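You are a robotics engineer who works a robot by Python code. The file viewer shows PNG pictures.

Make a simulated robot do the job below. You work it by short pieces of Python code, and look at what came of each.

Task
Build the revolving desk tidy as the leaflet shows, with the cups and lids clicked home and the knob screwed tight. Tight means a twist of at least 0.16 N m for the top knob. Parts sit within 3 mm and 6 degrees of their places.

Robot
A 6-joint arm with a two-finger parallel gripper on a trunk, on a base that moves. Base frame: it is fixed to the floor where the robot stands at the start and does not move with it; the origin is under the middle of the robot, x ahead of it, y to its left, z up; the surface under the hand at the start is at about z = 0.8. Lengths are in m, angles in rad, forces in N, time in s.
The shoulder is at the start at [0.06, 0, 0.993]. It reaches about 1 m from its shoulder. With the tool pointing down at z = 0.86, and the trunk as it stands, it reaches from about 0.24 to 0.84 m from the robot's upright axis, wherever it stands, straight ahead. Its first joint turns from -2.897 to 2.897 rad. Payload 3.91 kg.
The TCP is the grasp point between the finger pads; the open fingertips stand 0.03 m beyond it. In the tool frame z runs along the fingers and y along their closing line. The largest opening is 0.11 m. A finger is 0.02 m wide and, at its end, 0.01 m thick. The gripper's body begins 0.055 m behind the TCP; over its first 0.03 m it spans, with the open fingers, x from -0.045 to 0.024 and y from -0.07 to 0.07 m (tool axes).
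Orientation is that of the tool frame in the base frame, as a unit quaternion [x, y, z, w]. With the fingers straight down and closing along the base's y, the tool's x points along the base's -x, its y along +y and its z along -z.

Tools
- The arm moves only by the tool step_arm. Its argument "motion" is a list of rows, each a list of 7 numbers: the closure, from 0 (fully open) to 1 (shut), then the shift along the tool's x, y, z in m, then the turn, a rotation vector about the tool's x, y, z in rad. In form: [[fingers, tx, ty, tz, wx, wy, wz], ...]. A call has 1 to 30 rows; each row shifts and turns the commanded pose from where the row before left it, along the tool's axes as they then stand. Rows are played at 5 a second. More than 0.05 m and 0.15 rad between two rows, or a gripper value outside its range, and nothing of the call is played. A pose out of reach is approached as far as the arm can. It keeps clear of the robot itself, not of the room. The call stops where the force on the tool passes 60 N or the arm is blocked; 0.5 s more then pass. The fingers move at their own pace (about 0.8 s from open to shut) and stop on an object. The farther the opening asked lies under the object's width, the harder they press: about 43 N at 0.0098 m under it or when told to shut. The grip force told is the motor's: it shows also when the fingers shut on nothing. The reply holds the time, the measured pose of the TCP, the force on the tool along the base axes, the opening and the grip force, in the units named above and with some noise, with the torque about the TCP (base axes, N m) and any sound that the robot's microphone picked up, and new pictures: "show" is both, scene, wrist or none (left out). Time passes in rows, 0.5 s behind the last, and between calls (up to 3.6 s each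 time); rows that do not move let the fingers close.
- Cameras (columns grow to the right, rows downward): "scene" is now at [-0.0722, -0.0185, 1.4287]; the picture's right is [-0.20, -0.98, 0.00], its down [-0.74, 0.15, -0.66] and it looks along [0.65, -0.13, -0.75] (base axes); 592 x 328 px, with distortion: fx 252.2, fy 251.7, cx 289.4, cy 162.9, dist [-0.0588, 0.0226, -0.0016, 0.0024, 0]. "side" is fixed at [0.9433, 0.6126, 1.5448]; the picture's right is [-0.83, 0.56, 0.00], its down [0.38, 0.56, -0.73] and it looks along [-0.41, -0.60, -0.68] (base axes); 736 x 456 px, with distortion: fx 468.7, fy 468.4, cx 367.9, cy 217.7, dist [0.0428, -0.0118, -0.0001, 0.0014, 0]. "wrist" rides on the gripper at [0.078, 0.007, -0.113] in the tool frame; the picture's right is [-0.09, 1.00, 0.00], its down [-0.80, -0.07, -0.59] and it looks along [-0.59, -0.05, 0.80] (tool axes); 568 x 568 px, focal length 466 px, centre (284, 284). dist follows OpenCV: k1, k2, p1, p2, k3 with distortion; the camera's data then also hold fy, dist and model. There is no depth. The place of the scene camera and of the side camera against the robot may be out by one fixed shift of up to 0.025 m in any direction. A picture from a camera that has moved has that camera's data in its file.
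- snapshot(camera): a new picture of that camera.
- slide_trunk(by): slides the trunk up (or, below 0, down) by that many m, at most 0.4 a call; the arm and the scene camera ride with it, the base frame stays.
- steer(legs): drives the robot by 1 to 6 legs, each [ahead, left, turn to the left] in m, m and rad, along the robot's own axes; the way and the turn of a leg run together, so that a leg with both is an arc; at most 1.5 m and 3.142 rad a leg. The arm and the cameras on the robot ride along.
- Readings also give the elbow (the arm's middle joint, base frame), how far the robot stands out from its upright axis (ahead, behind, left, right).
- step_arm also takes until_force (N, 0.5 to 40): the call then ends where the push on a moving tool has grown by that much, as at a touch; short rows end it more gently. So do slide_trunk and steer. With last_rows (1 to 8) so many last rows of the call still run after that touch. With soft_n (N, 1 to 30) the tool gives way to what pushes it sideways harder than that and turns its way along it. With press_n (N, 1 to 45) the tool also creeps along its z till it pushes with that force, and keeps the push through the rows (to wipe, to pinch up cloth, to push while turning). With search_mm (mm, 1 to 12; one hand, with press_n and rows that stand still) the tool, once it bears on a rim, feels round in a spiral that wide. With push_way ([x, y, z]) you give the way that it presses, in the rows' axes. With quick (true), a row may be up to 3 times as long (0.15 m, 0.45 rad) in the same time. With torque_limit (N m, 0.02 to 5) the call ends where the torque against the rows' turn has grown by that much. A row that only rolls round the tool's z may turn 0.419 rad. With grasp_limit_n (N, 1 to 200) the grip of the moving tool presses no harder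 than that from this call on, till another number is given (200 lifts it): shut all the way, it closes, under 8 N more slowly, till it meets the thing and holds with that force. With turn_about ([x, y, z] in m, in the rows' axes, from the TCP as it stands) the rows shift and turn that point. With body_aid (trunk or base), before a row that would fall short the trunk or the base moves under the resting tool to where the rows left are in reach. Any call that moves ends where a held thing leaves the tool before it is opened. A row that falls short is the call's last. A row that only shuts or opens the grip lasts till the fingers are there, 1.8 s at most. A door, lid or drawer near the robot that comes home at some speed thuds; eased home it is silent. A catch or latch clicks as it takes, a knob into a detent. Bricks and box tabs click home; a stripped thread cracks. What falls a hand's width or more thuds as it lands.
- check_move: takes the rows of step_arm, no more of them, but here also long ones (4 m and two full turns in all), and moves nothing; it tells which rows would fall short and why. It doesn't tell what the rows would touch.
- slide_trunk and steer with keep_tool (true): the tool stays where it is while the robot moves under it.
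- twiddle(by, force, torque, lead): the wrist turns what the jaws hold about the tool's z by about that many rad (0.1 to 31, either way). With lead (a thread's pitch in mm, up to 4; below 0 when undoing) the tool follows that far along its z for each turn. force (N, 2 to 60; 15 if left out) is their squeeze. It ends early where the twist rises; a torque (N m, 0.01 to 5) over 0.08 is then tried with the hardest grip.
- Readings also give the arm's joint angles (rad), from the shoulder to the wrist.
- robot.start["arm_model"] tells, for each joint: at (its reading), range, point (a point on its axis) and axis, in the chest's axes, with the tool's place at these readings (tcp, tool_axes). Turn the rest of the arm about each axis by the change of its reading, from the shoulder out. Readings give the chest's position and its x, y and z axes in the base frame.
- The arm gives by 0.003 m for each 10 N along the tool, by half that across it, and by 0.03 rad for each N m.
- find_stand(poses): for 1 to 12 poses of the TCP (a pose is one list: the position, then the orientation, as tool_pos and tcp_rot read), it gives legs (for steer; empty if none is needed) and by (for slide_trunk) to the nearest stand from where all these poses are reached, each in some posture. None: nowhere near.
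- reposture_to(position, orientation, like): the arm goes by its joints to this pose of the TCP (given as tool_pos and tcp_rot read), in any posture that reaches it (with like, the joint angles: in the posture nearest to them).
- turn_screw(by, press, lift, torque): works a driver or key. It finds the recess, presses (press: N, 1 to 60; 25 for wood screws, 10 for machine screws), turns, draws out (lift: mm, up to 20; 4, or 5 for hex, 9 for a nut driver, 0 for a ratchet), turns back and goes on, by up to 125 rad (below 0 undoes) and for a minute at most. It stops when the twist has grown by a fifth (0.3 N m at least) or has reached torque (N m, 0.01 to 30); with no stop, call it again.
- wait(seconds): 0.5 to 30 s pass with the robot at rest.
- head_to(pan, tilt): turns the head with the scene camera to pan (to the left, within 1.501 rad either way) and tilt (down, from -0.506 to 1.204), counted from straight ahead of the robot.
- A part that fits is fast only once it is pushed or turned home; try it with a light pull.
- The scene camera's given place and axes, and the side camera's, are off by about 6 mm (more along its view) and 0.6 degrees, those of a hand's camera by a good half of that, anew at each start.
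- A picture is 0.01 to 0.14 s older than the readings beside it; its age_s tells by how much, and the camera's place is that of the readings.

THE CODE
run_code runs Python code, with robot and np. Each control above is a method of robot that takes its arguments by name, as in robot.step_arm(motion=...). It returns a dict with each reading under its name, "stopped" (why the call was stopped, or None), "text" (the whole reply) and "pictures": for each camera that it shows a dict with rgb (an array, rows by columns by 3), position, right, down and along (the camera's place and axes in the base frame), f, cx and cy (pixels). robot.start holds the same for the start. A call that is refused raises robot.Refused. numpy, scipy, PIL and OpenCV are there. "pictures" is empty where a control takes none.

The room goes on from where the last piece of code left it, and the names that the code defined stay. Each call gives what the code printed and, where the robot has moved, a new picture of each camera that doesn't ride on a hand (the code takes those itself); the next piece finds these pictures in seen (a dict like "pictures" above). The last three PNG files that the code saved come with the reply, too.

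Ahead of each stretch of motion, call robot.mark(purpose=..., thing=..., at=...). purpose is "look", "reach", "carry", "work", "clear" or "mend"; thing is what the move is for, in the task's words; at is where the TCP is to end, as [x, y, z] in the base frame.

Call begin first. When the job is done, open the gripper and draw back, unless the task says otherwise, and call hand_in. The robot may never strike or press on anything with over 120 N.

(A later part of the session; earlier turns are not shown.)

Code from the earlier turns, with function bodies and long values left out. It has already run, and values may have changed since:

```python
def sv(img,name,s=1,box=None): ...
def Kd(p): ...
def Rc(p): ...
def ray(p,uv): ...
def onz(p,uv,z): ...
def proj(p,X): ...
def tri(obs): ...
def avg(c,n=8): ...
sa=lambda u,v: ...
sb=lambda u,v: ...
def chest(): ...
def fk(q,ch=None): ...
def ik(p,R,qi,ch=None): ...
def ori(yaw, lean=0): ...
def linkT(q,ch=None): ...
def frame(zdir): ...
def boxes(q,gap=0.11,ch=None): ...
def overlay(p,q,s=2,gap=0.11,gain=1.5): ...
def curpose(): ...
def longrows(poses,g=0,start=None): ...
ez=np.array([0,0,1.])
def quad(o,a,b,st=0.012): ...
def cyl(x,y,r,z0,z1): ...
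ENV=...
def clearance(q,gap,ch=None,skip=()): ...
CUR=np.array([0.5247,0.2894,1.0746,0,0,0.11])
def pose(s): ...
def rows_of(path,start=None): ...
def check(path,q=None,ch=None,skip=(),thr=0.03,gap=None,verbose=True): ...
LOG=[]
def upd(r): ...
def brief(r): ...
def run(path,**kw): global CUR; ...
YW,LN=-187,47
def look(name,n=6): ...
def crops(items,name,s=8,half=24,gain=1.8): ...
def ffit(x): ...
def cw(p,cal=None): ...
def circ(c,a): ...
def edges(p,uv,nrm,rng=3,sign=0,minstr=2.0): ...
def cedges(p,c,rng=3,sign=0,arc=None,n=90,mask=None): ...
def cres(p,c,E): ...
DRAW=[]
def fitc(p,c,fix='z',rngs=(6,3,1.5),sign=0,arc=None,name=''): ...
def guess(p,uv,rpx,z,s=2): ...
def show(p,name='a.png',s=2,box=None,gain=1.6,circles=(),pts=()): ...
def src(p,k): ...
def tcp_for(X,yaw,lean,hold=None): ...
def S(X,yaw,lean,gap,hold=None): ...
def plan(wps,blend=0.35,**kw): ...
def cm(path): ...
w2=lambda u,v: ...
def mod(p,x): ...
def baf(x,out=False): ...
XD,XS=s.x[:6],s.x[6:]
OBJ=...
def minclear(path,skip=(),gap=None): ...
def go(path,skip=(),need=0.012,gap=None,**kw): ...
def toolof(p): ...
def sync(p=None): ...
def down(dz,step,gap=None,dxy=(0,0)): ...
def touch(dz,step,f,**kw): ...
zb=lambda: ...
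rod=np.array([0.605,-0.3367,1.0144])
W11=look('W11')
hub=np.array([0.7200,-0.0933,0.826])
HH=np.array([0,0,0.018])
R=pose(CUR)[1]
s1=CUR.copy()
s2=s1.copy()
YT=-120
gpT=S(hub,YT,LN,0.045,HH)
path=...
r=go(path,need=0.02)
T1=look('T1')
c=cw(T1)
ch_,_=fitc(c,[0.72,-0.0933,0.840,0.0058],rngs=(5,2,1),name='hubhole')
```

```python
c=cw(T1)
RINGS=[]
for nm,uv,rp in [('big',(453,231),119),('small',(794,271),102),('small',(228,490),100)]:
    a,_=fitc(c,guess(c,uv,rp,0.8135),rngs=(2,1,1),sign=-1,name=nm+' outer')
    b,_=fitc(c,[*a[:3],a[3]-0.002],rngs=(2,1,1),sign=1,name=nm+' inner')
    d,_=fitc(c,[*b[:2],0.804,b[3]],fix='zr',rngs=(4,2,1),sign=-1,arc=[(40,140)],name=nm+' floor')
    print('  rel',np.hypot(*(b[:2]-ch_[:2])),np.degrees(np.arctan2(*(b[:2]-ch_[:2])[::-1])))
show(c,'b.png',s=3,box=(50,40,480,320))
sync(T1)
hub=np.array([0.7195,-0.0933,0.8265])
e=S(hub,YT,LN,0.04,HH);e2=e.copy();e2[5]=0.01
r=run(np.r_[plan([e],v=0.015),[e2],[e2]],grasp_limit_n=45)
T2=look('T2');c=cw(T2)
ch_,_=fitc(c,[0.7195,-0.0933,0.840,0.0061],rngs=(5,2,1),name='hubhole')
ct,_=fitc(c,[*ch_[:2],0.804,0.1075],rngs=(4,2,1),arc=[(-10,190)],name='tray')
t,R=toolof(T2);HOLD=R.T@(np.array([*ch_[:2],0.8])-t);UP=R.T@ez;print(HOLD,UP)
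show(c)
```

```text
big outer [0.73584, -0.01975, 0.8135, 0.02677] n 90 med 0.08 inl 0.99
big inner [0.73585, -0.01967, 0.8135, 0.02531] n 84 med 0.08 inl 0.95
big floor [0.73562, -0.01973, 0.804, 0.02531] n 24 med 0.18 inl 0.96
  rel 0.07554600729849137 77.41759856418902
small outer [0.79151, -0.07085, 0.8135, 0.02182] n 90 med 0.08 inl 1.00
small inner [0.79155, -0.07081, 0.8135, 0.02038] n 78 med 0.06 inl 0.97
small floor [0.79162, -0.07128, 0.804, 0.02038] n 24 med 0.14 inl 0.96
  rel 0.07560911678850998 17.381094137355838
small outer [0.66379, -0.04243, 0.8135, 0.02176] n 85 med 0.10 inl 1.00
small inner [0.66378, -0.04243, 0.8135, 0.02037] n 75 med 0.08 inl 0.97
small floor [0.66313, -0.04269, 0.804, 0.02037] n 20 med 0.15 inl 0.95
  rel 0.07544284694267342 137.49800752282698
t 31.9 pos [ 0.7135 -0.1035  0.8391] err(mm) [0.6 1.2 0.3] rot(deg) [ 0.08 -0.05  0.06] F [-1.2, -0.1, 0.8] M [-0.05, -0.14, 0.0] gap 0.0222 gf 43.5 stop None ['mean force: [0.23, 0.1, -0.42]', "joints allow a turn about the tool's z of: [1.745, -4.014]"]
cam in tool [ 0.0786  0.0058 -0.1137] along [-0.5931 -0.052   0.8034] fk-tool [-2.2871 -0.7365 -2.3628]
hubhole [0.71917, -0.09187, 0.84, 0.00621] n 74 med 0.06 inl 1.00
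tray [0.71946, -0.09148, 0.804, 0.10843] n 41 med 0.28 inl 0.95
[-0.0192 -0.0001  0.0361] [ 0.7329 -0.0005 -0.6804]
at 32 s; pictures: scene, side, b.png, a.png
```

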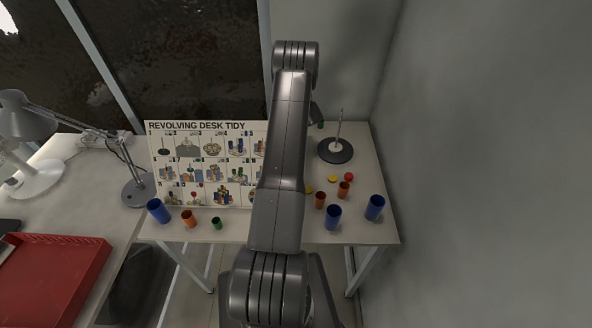

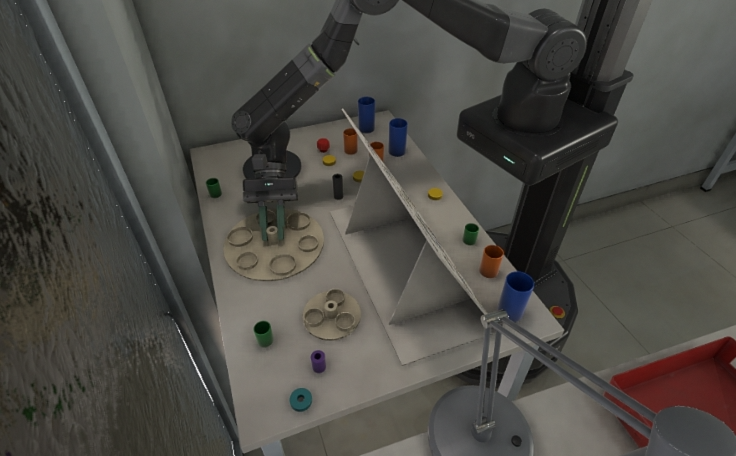

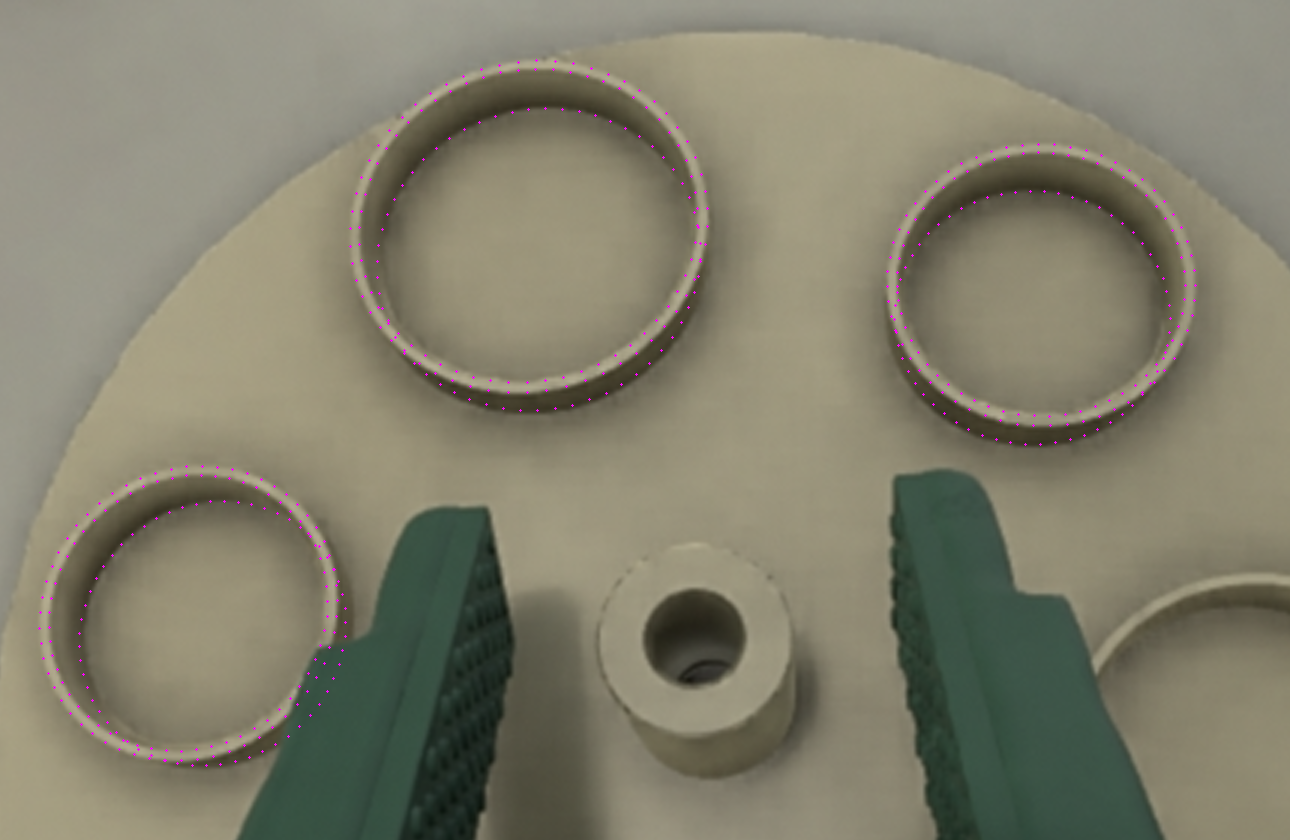

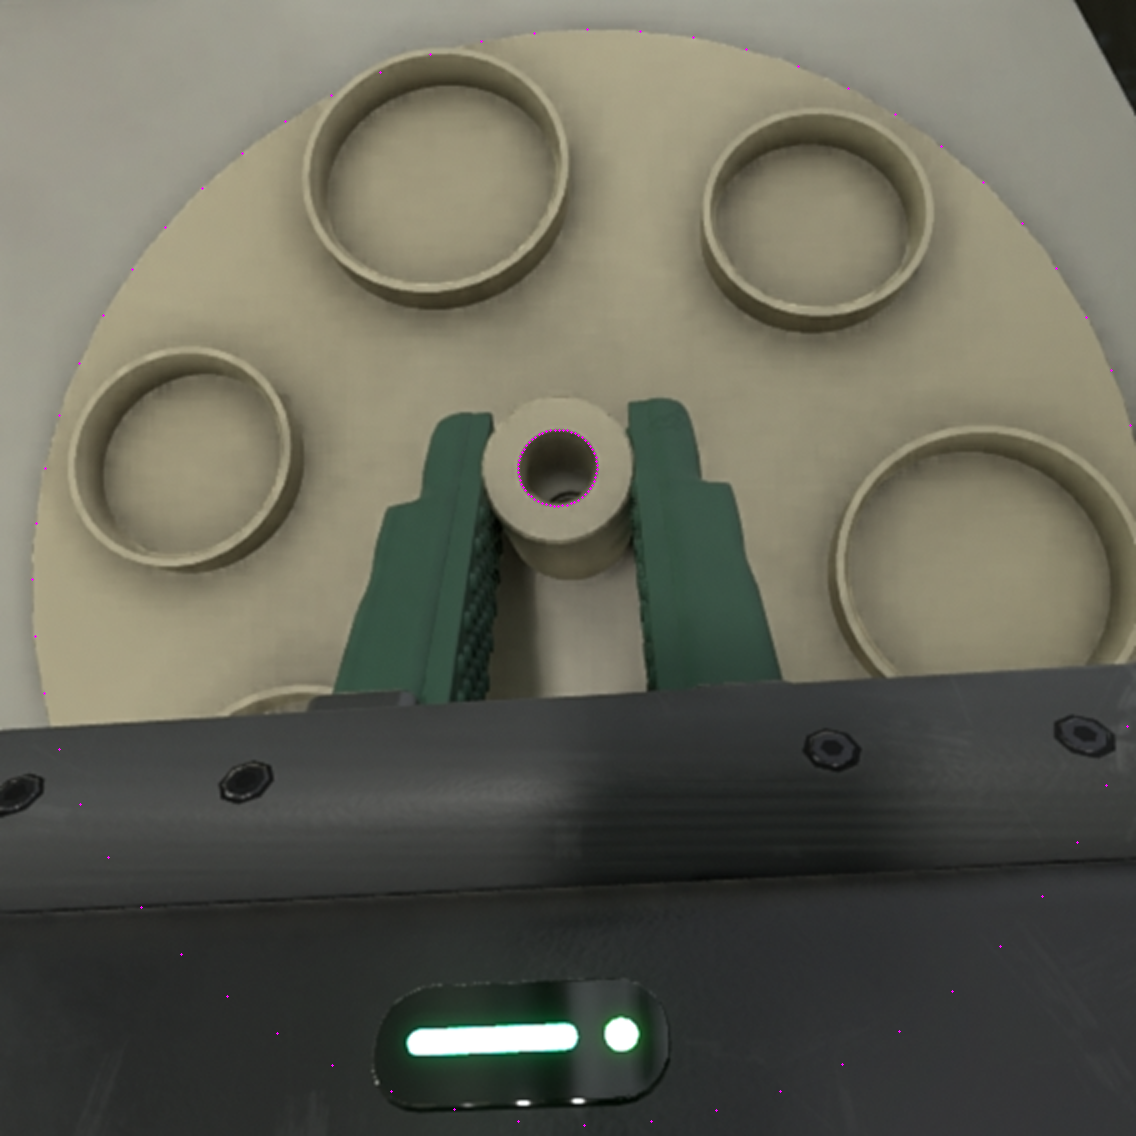

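```python
sync(T2);g=0.01;Y2=-170
h0=CUR[:3]+pose(CUR)[1]@HOLD
path=plan([S((h0[0],h0[1],1.05),YT-6,LN,g),S(rod+[0,0,0.036],Y2,LN,g),S(rod+[0,0,0.006],Y2,LN,g)],blend=[(0.3,0.4),(0.12,0.7)],v=0.035,acc=0.35)
for s_ in path: 
    b=s_[:3]+pose(s_)[1]@HOLD
    d=[np.hypot(*(ENV[k][:,:2]-b[:2]).T)[ENV[k][:,2]>b[2]-0.012] for k in('leaf','rib1','rod')]
    print(b,[round(x.min()-0.108,3) if len(x) else None for x in d])
robot.mark(purpose='carry',thing='big tray',at=[float(x) for x in tcp_for((rod[0],rod[1],0.826),Y2,LN)])
r=go(path,gap=0.023,need=0.012)
T3=look('T3');c=cw(T3);t,R=toolof(T3);hb=t+R@HOLD;print(hb,[src(T3,k)[0] for k in('cam','tool','fk')])
fitc(c,[*hb[:2],hb[2]+0.04,0.0061],rngs=(5,2,1),name='hubhole')
fitc(c,[*hb[:2],hb[2]+0.004,0.1075],rngs=(4,2,1),arc=[(-10,190)],name='tray')
show(c)
```

```text
[ 0.7192 -0.092   0.8096] [np.float64(0.078), np.float64(0.04), np.float64(0.157)]
[ 0.7192 -0.092   0.8313] [np.float64(0.078), np.float64(0.048), np.float64(0.157)]
[ 0.7192 -0.092   0.8651] [np.float64(0.078), np.float64(0.059), np.float64(0.157)]
[ 0.7192 -0.092   0.8995] [np.float64(0.078), np.float64(0.071), np.float64(0.157)]
[ 0.7192 -0.0919  0.934 ] [np.float64(0.078), np.float64(0.086), np.float64(0.157)]
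[ 0.7192 -0.092   0.9685] [np.float64(0.078), np.float64(0.097), np.float64(0.157)]
[ 0.7173 -0.096   1.0024] [np.float64(0.077), np.float64(0.109), np.float64(0.153)]
[ 0.7089 -0.1144  1.0298] [np.float64(0.073), None, None]
[ 0.6957 -0.1429  1.0444] [np.float64(0.067), None, None]
[ 0.6813 -0.1742  1.0496] [np.float64(0.064), None, None]
[ 0.6665 -0.206   1.0502] [np.float64(0.068), None, None]
[ 0.6517 -0.2379  1.0502] [np.float64(0.079), None, None]
[ 0.6367 -0.2698  1.0503] [np.float64(0.096), None, None]
[ 0.6216 -0.3018  1.0503] [np.float64(0.117), None, None]
[ 0.6082 -0.33    1.0446] [np.float64(0.138), None, None]
[ 0.605  -0.3367  1.0276] [np.float64(0.143), None, None]
[ 0.605  -0.3367  1.0204] [np.float64(0.143), None, np.float64(-0.103)]
rows 17 ikerr 0.0000 limit margin [2.17 0.8  0.92 1.86 0.92 1.3 ] maxdq [0.05 0.06 0.04 0.03 0.05 0.06] min|q5| 0.74
 qend [0.69 0.75 0.   1.31 0.97 0.74 1.64]  near: [(('f1', 'rod'), (0.018, 16)), (('f2', 'rod'), (0.018, 16))]
every row is in reach
t 35.8 pos [ 0.5921 -0.3402  1.0609] err(mm) [ 0.1 -1.1  1.8] rot(deg) [0.   0.26 0.02] F [0.2, 0.4, -2.0] M [-0.03, 0.02, 0.01] gap 0.0222 gf 42.8 stop None ["joints allow a turn about the tool's z of: [1.222, -4.538]"]
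cam in tool [ 0.0796  0.0063 -0.1141] along [-0.5922 -0.0546  0.8039] fk-tool [ 0.4343 -0.0598  0.1049]
[ 0.6052 -0.3374  1.0226] [array([ 0.5924, -0.3389,  1.0623]), array([ 0.5921, -0.3402,  1.0609]), array([ 0.5925, -0.3403,  1.061 ])]
hubhole [0.60545, -0.3374, 1.06264, 0.00621] n 73 med 0.06 inl 0.99
tray [0.60476, -0.33731, 1.02664, 0.10876] n 43 med 0.20 inl 0.95
at 36 s; pictures: scene, side, a.png
```

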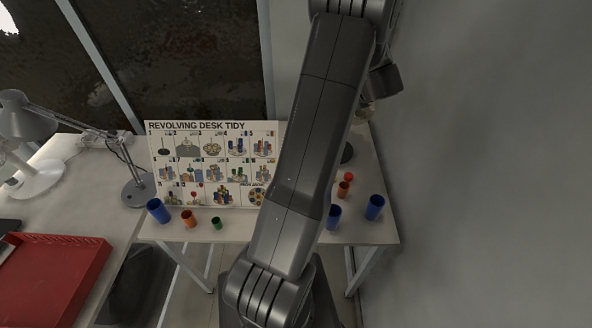

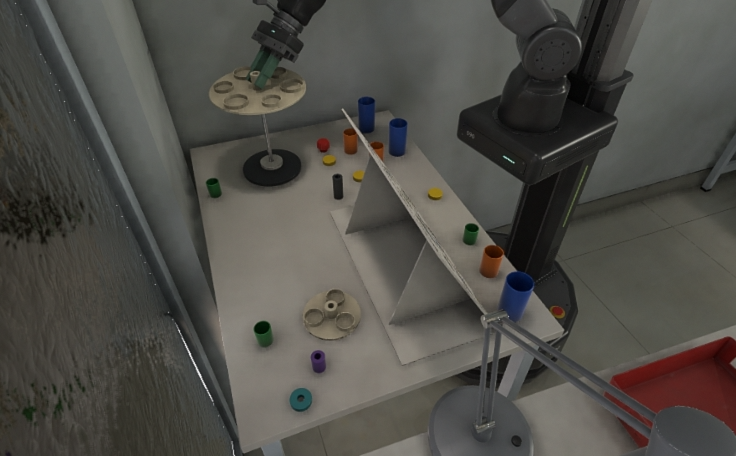

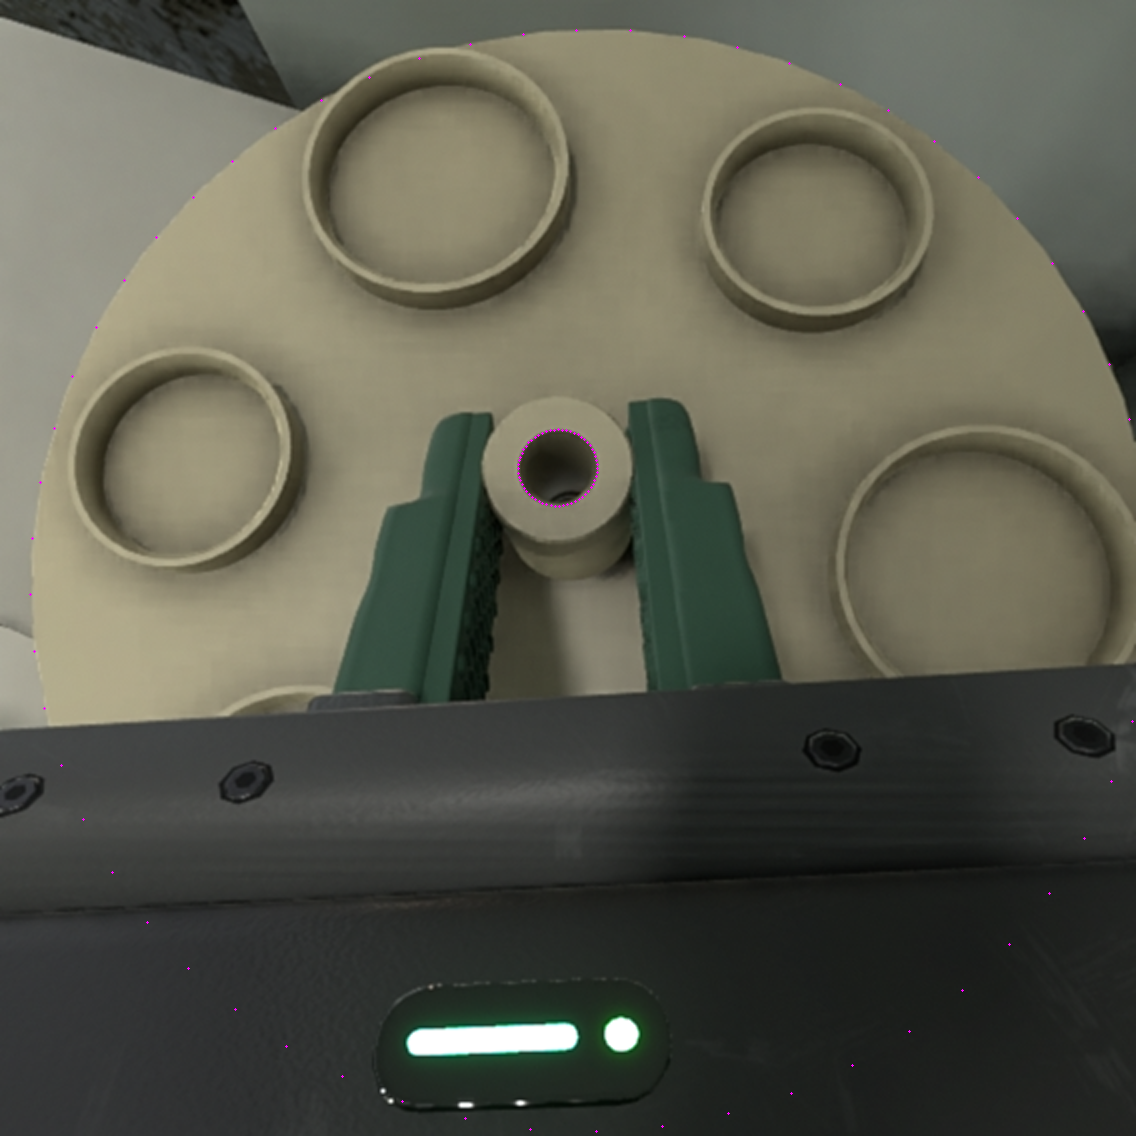

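```python
sync(T3)
tgt=np.array([0.6047,-0.3364])
r=touch(0.045,0.005,7,dxy=tgt-hb[:2])
assert not r['stopped']
f=np.array(r['ft_force'][:2])
e0=CUR+[*(f*0.00025),-0.005,0,0,0]
e=e0.copy();e[2]=CUR[2]-(zb()-0.833)
r=run(plan([e0,e],v=0.018,blend=0.01),soft_n=3)
assert not r['stopped']
r=touch(0.014,0.002,5)
T4=look('T4');c=cw(T4);t,R=toolof(T4);hb=t+R@HOLD;print(hb)
show(c)
```

```text
t 37.9 pos [ 0.5921 -0.3392  1.0151] err(mm) [ 0.3 -0.3 -1.2] rot(deg) [0.06 0.26 0.17] F [-0.1, 0.1, -1.9] M [0.0, 0.04, -0.01] gap 0.0222 gf 43.0 stop None ["joints allow a turn about the tool's z of: [1.396, -4.538]"]
t 40.3 pos [ 0.5914 -0.3401  0.8692] err(mm) [-0.4 -1.3 -2.5] rot(deg) [0.06 0.26 0.17] F [-0.2, 0.5, -2.3] M [0.0, 0.01, 0.0] gap 0.0222 gf 43.5 stop None ["joints allow a turn about the tool's z of: [1.745, -4.189]"]
t 41.9 pos [ 0.591  -0.3381  0.8655] err(mm) [-0.8  0.7  7.8] rot(deg) [ 0.05 -0.1   0.28] F [-0.9, -1.0, 0.6] M [0.01, -0.02, -0.02] gap 0.0222 gf 42.7 stop stopped in row 6: the force on the tool changed by as much as was asked; the commanded pose now lies on the row's line, as far along as the tool got ["joints allow a turn about the tool's z of: [1.745, -4.014]", "stopped in row 6: the force on the tool changed by as much as was asked; the commanded pose now lies on the row's line, as far along as the tool got"]
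cam in tool [ 0.0782  0.0077 -0.1138] along [-0.5925 -0.0488  0.8041] fk-tool [ 0.5641 -1.631  -0.5907]
[ 0.6043 -0.3364  0.8268]
at 42 s; pictures: scene, side, a.png
```

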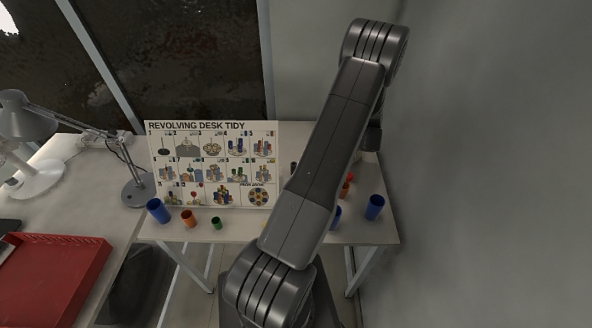

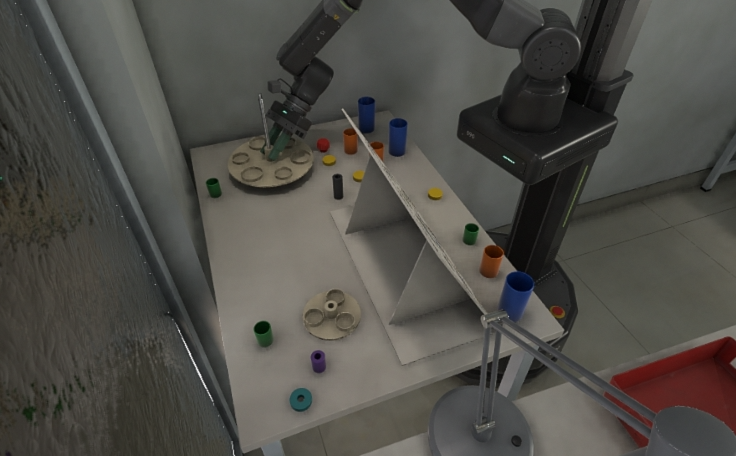

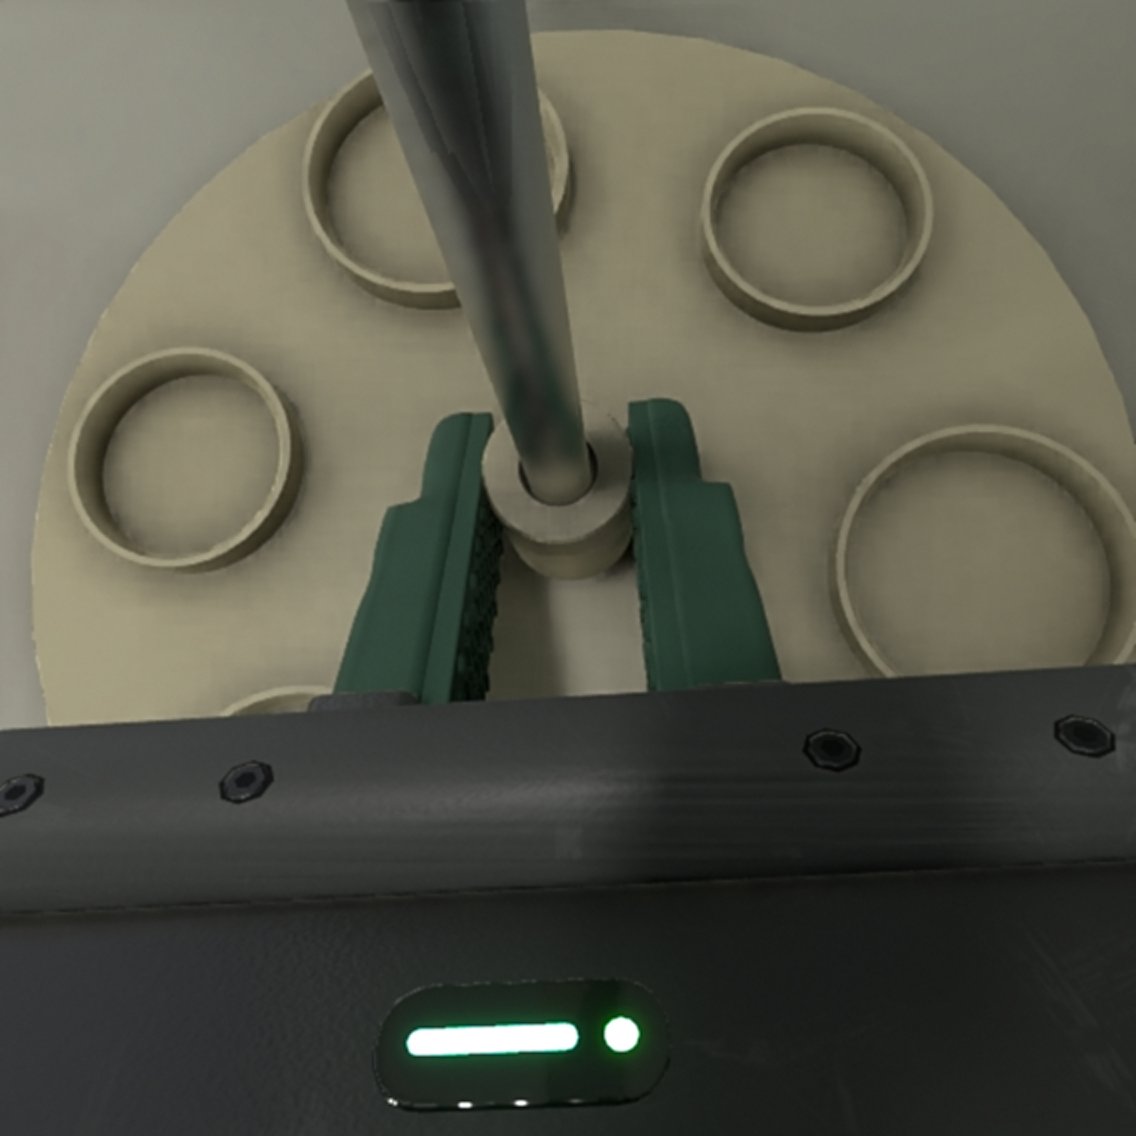

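```python
sync(T4)
TC=np.array([0.6045,-0.3364]);TA=27.4;RR=0.0755;ZF=0.8308;ZR=0.8403
def ring(k): a=np.radians(TA+60*k);return TC+RR*np.array([np.cos(a),np.sin(a)])
ENV['base']=np.r_[cyl(*TC,0.108,0.826,0.832),cyl(*TC,0.0115,0.83,0.867),np.vstack([cyl(*ring(k),0.027,0.835,0.84) for k in range(6)])]
R=pose(CUR)[1]
s1=CUR.copy();s1[5]=0.045
s2=s1.copy();s2[:3]+=-R[:,2]*0.13;s2[5]=0.06
x,y=OBJ['blue1'][:2];YB=-150
path=np.r_[[s1],[s1],plan([s2,(x+0.01,y-0.005,1.0,YB,0,0.068),(x,y,0.925,YB,0,0.068)],start=s1,blend=[(0.5,0.4),(0.35,0.7)],v=0.04)]
check(path,thr=0.04)
assert cm(path)
robot.mark(purpose='clear',thing='big tray',at=[float(x) for x in path[5][:3]])
print(path)
```

```text
rows 15 ikerr 0.0000 limit margin [2.03 0.95 0.54 1.52 1.31 0.92] maxdq [0.06 0.08 0.1  0.18 0.1  0.15] min|q5| 0.37
 qend [ 0.54  0.65  0.    2.12 -0.01  0.37  2.09]  near: [(('f1', 'blue1'), (0.01, 14)), (('f2', 'blue1'), (0.01, 14)), (('f1', 'base'), (0.011, 0)), (('f2', 'base'), (0.011, 1)), (('cam', 'rod'), (0.015, 0)), (('f1', 'rod'), (0.017, 0)), (('f2', 'rod'), (0.018, 1)), (('fore2', 'wallR'), (0.032, 4)), (('plug', 'base'), (0.033, 1)), (('body', 'rod'), (0.034, 1))]
every row is in reach
[[   0.5911   -0.3388    0.8654 -170.       47.        0.045 ]
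 [   0.5911   -0.3388    0.8654 -170.       47.        0.045 ]
 [   0.5814   -0.3405    0.8746 -170.       47.        0.0466]
 [   0.5595   -0.3444    0.8953 -170.       47.        0.0501]
 [   0.532    -0.3481    0.9204 -169.8716   46.6983    0.0543]
 [   0.5014   -0.3435    0.9412 -168.6967   43.9373    0.0578]
 [   0.4696   -0.3312    0.9566 -166.5835   38.9712    0.0605]
 [   0.4382   -0.3138    0.9674 -163.887    32.6344    0.0623]
 [   0.4086   -0.2941    0.9748 -160.9475   25.7265    0.0636]
 [   0.3796   -0.2741    0.9816 -158.0041   18.8096    0.0648]
 [   0.3506   -0.2542    0.9872 -155.0607   11.8926    0.066 ]
 [   0.3205   -0.2337    0.9846 -152.1319    5.0099    0.0671]
 [   0.2973   -0.2184    0.9613 -150.1489    0.35      0.0679]
 [   0.2923   -0.2157    0.935  -150.        0.        0.068 ]
 [   0.291    -0.215     0.925  -150.        0.        0.068 ]]
at 42 s; pictures: scene, side
```

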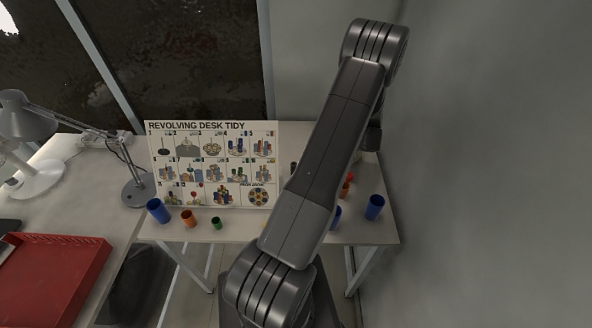

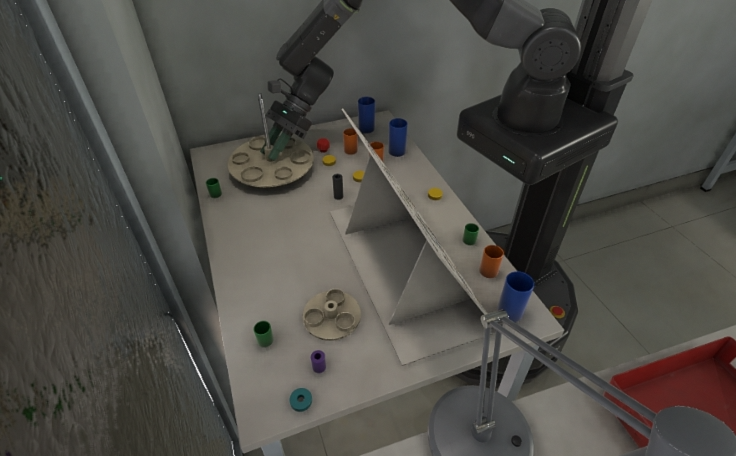

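```python
fl=lambda v:[float(x) for x in v[:3]]
s2=s1.copy();s2[:3]+=-R[:,2]*0.05
robot.mark(purpose='clear',thing='big tray',at=fl(s2))
r=run(np.r_[[s1],[s1],plan([s2],start=s1,v=0.035,ease=(True,False))])
T5=look('T5',3)
robot.mark(purpose='reach',thing='blue cup',at=[x,y,0.89])
s3=s1.copy();s3[:3]+=-R[:,2]*0.14;s3[5]=0.06
r=go(plan([s3,(x+0.01,y-0.005,1.0,YB,0,0.068),(x,y,0.925,YB,0,0.068)],blend=[(0.8,0.4),(0.35,0.7)],v=0.042),skip=('blue1',))
B1=look('B1');c=cw(B1)
ci,_=fitc(c,[x,y,0.89,0.0225],rngs=(6,3,1),name='inner')
show(c)
c=cw(T5)
for k in (0,1,5,4):
    a,_=fitc(c,[*ring(k),ZR,(0.0268,0.0218)[k%2]],rngs=(3,2,1),sign=-1,name='ring%d'%k);print('   ',(a[:2]-ring(k))*1e3)
show(c,'b.png')
```

```text
t 43.8 pos [ 0.5528 -0.3439  0.9   ] err(mm) [-2.3  1.2  0.5] rot(deg) [ 0.05 -0.1   0.28] F [0.3, -0.5, 0.0] M [-0.05, 0.0, 0.0] gap 0.0452 gf 0.1 stop None ["joints allow a turn about the tool's z of: [1.745, -4.014]"]
cam in tool [ 0.0789  0.0071 -0.1134] along [-0.5928 -0.0516  0.8037] fk-tool [ 0.0691 -0.3152 -1.8707]
rows 11 ikerr 0.0000 limit margin [2.02 1.07 0.54 1.57 1.3  0.92] maxdq [0.07 0.09 0.11 0.19 0.11 0.16] min|q5| 0.37
 qend [ 0.54  0.65  0.    2.12 -0.01  0.37  2.09]  near: []
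every row is in reach
t 47.1 pos [ 0.2928 -0.2149  0.9245] err(mm) [ 1.8  0.1 -0.5] rot(deg) [ 0.06 -0.22  0.13] F [0.2, -0.7, -0.7] M [-0.03, 0.04, 0.0] gap 0.0669 gf 0.0 stop None ["joints allow a turn about the tool's z of: [0.873, -5.061]"]
cam in tool [ 0.0777  0.0061 -0.1147] along [-0.5916 -0.0522  0.8045] fk-tool [-2.0762  0.1283  0.4712]
inner [0.29074, -0.21302, 0.89, 0.02218] n 6 med 0.19 inl 0.83
ring0 [0.67151, -0.30092, 0.8403, 0.02692] n 57 med 0.07 inl 0.98
    [-0.0186  0.7341]
ring1 [0.60733, -0.26049, 0.8403, 0.02186] n 90 med 0.07 inl 1.00
    [-0.5934  0.4913]
ring5 [0.66854, -0.37658, 0.8403, 0.02187] n 90 med 0.08 inl 1.00
    [0.439  0.4954]
ring4 [0.60147, -0.41191, 0.8403, 0.02683] n 87 med 0.06 inl 1.00
    [ 0.3905 -0.0901]
at 47 s; pictures: scene, side, a.png, b.png
```

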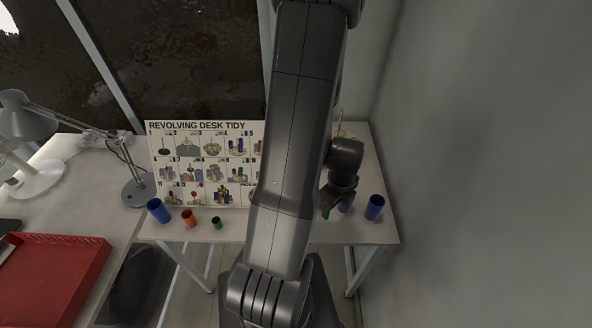

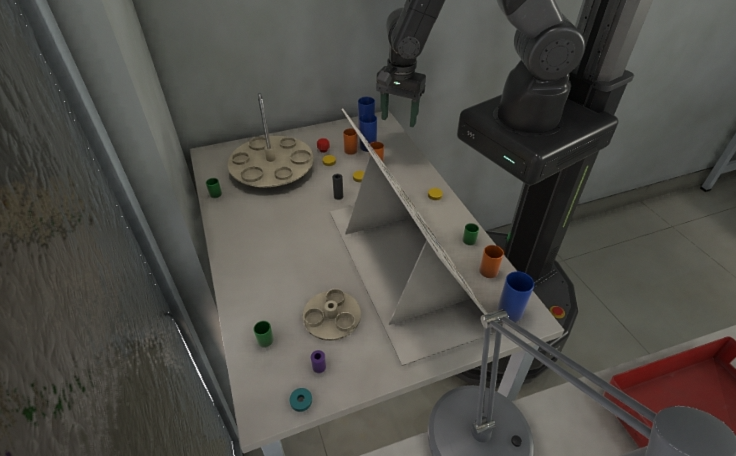

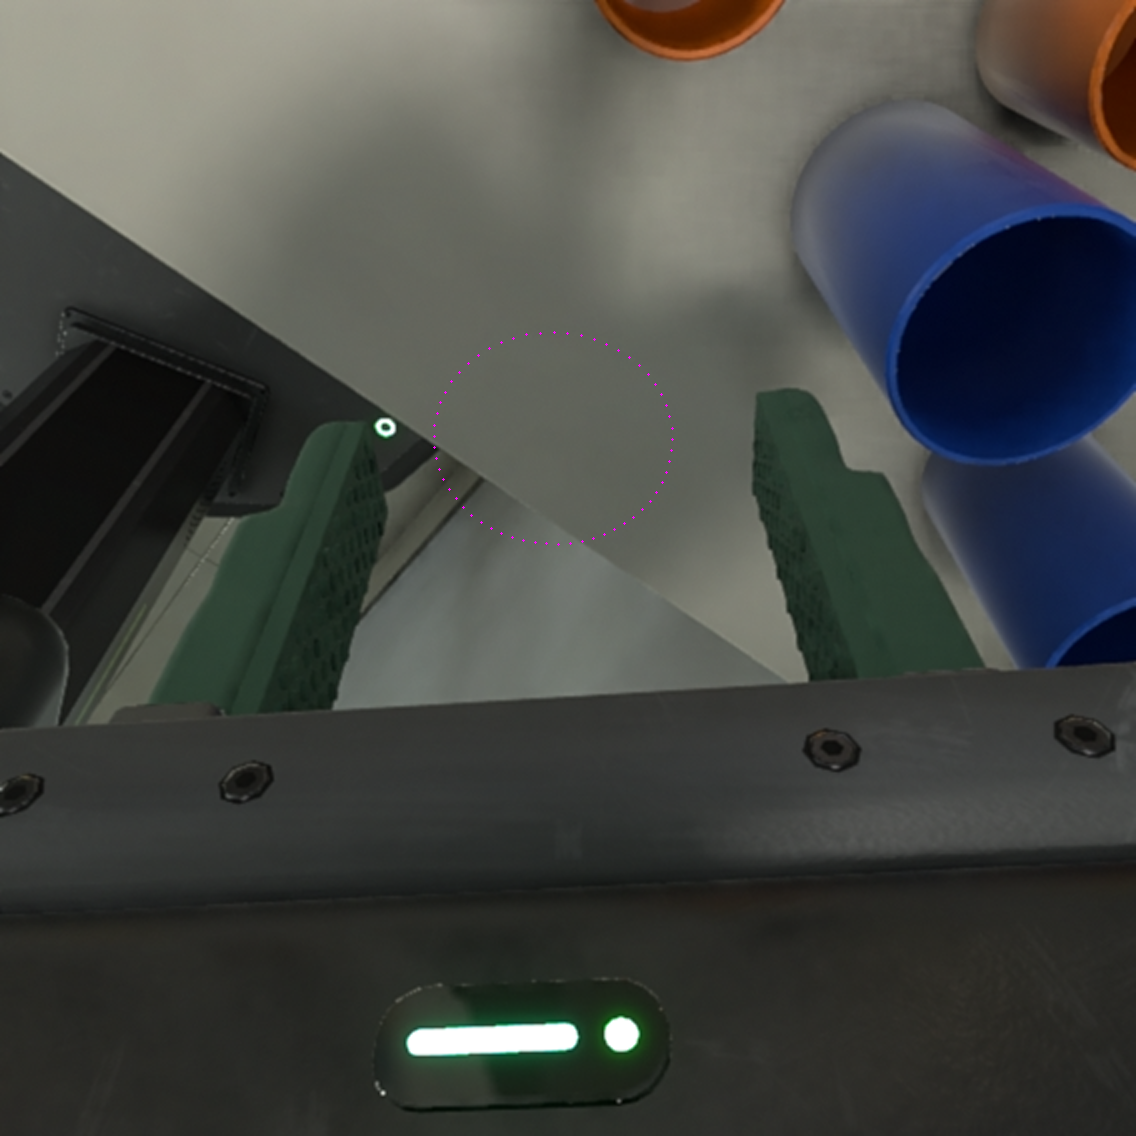

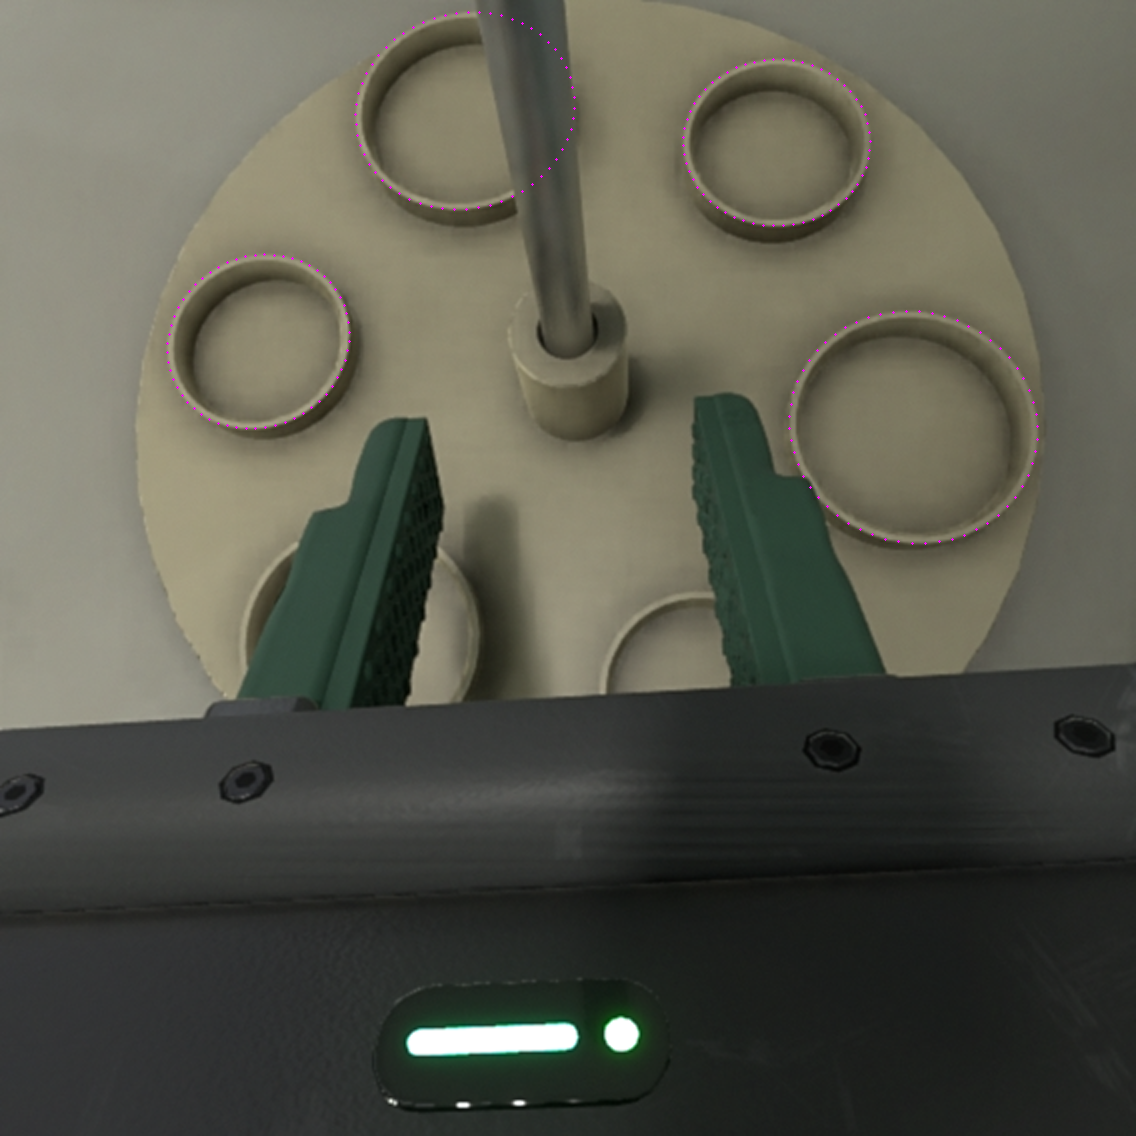

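```python
B1=look('B1');c=cw(B1);D=mod(avg('side'),XD)
ci,_=fitc(c,guess(c,(1030,335),122,0.89),rngs=(8,4,2,1),sign=1,name='inner')
cb,_=fitc(c,[*ci[:2],0.80,0.024],rngs=(4,2,1),arc=[(60,200)],name='bottom')
fitc(c,[0.370,-0.2005,0.86,0.019],rngs=(4,2,1),fix='zr',name='or1')
fitc(c,[0.392,-0.291,0.86,0.019],rngs=(4,2,1),fix='zr',name='or2')
show(c)
show(D,'b.png',s=6,box=(290,80,450,210),circles=[ci]+[[*OBJ[k][:2],0.8+OBJ[k][3],OBJ[k][2]] for k in OBJ if k!='blue1'])
print(LOG[-1]['text'])
```

```text
cam in tool [ 0.0777  0.0061 -0.1147] along [-0.5916 -0.0522  0.8045] fk-tool [-2.0762  0.1283  0.4712]
inner [0.34362, -0.27947, 0.89, 0.02225] n 68 med 0.11 inl 0.99
bottom [0.34368, -0.28003, 0.8, 0.02412] n 32 med 0.14 inl 1.00
or1 [0.37177, -0.20068, 0.86, 0.019] n 28 med 0.07 inl 1.00
or2 [0.39319, -0.29051, 0.86, 0.019] n 23 med 0.09 inl 1.00
clock: 47.1
tool_pos: [0.2928, -0.2149, 0.9245]
tcp_rot: [0.966, 0.26, 0.002, 0.0]
ft_force: [0.2, -0.7, -0.7]
moment: [-0.03, 0.04, 0.0]
finger_gap: 0.0669
gripper_force: 0.0
joint angles: [0.541, 0.66, 0.0, 2.112, 0.005, 0.365, 2.07]
elbow: [0.2503, -0.1123, 1.4822]
joints allow a turn about the tool's z of: [0.873, -5.061]
trunk travel left (down, up): [-0.528, 0.012]
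robot x, y, heading: [0.0018, -0.0009, -0.001]
stands out: [0.388, 0.28, 0.28, 0.28]
chest position: [0.0009, 0.0001, 1.1136]
chest axes: [[1.0, 0.0, -0.0006], [0.0, 1.0, 0.0008], [0.0006, -0.0008, 1.0]]
head pan, tilt: [-0.204, 0.85]
at 47 s; pictures: a.png, b.png
```

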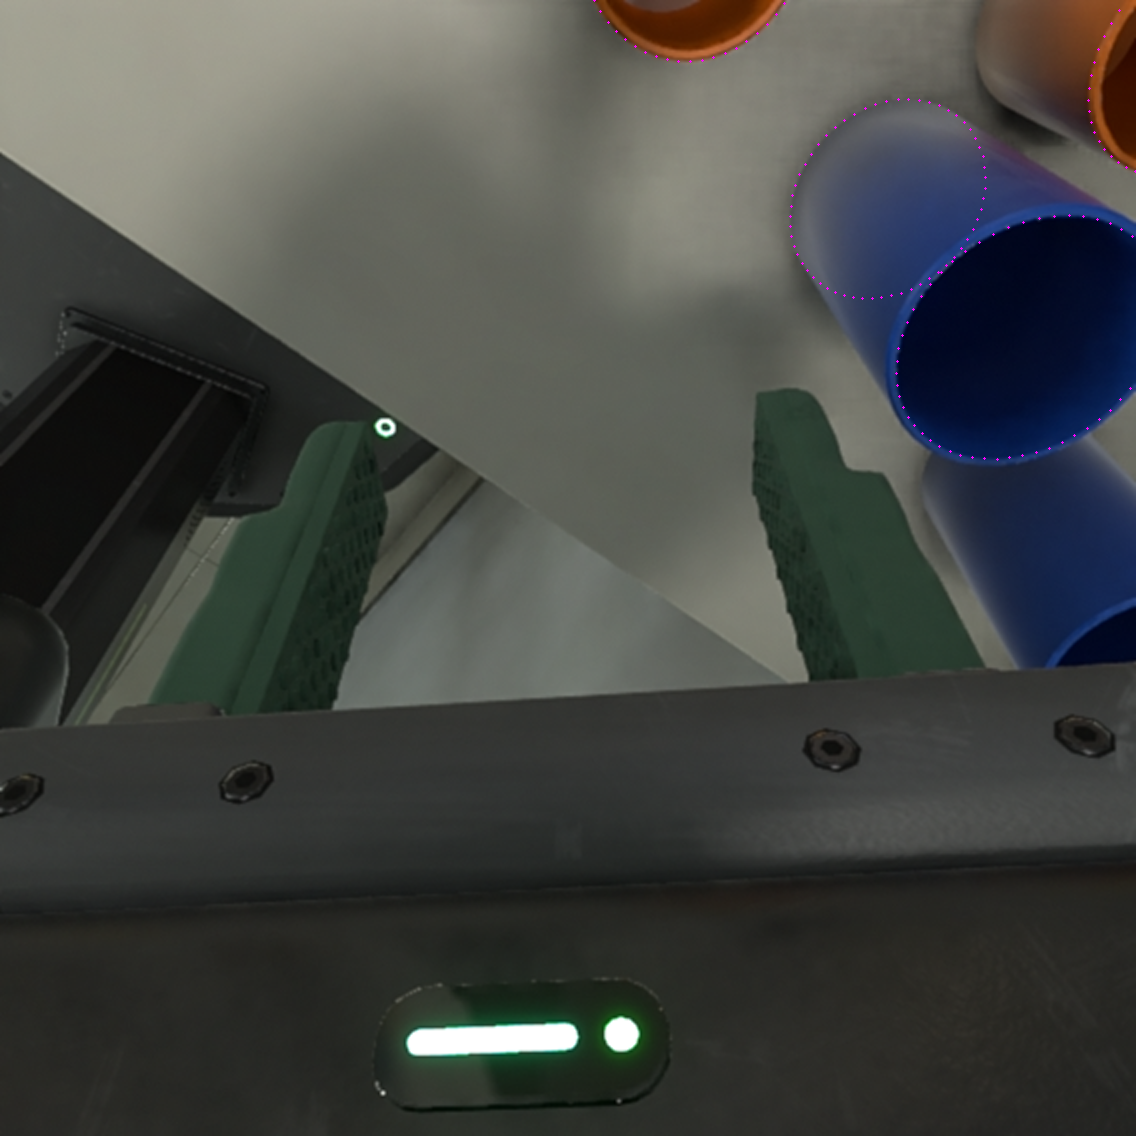

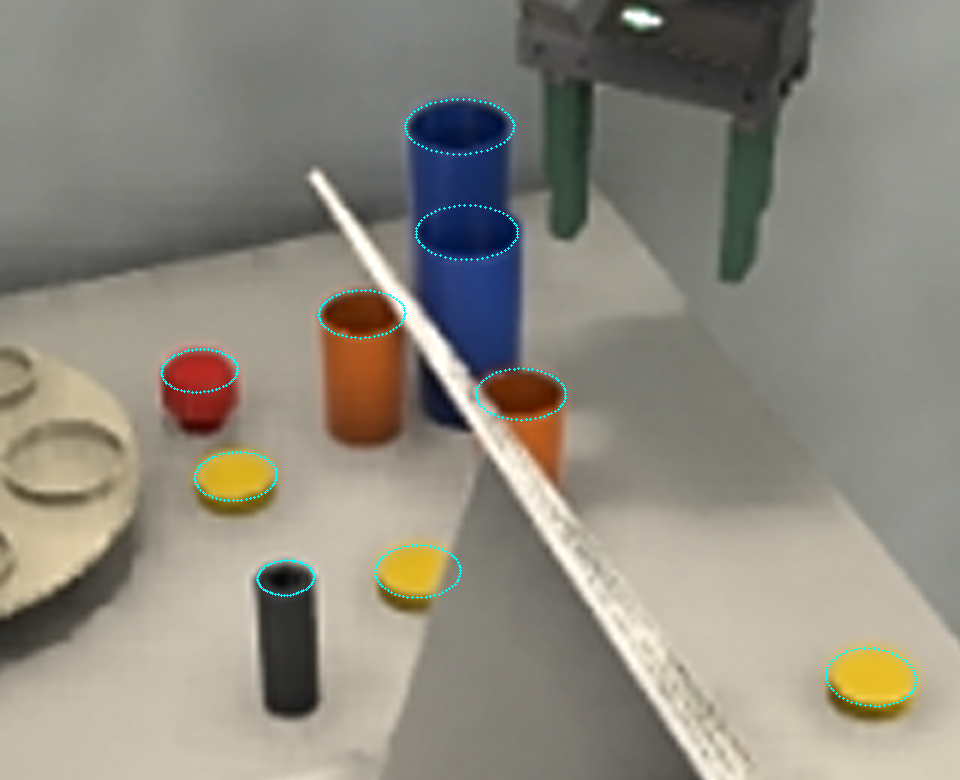

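```python
x,y=0.3434,-0.2796
OBJ['blue1']=(x,y,0.0245,0.09);ENV['blue1']=cyl(x,y,0.0245,0.8,0.89)
sync(B1);YB=-158
robot.mark(purpose='reach',thing='blue cup',at=[x,y,0.893])
path=plan([(CUR[0]+0.012,CUR[1]-0.015,0.945,-152,0,0.068),(x,y,0.945,YB,0,0.068),(x,y,0.893,YB,0,0.068)],blend=[(0.8,0.4),(0.3,0.3)],v=0.03)
r=go(path,need=0.007)
B2=look('B2');c=cw(B2)
ci,_=fitc(c,[x,y,0.89,0.0222],rngs=(6,3,1),sign=1,name='inner');print(toolof(B2)[0])
show(c)
```

```text
rows 7 ikerr 0.0000 limit margin [2.25 1.24 0.56 2.86 1.44 0.85] maxdq [0.02 0.07 0.07 0.   0.07 0.02] min|q5| 0.41
 qend [ 0.61  0.82  0.    1.87 -0.    0.45  2.15]  near: [(('f1', 'blue1'), (0.01, 6)), (('f2', 'blue1'), (0.01, 6)), (('f1', 'or2'), (0.013, 6)), (('f2', 'or1'), (0.028, 6))]
every row is in reach
t 49.0 pos [ 0.3427 -0.2816  0.8908] err(mm) [-0.7 -2.  -2.2] rot(deg) [0.07 0.25 0.26] F [-0.2, -0.7, 0.0] M [0.01, -0.02, -0.01] gap 0.0669 gf 0.1 stop None ["joints allow a turn about the tool's z of: [0.873, -5.061]"]
cam in tool [ 0.0778  0.0056 -0.1135] along [-0.5916 -0.0495  0.8047] fk-tool [-0.5292  1.5715  0.6146]
inner [0.34207, -0.27945, 0.89, 0.0226] n 62 med 0.23 inl 0.87
[ 0.3423 -0.2809  0.8909]
at 49 s; pictures: scene, side, a.png
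```

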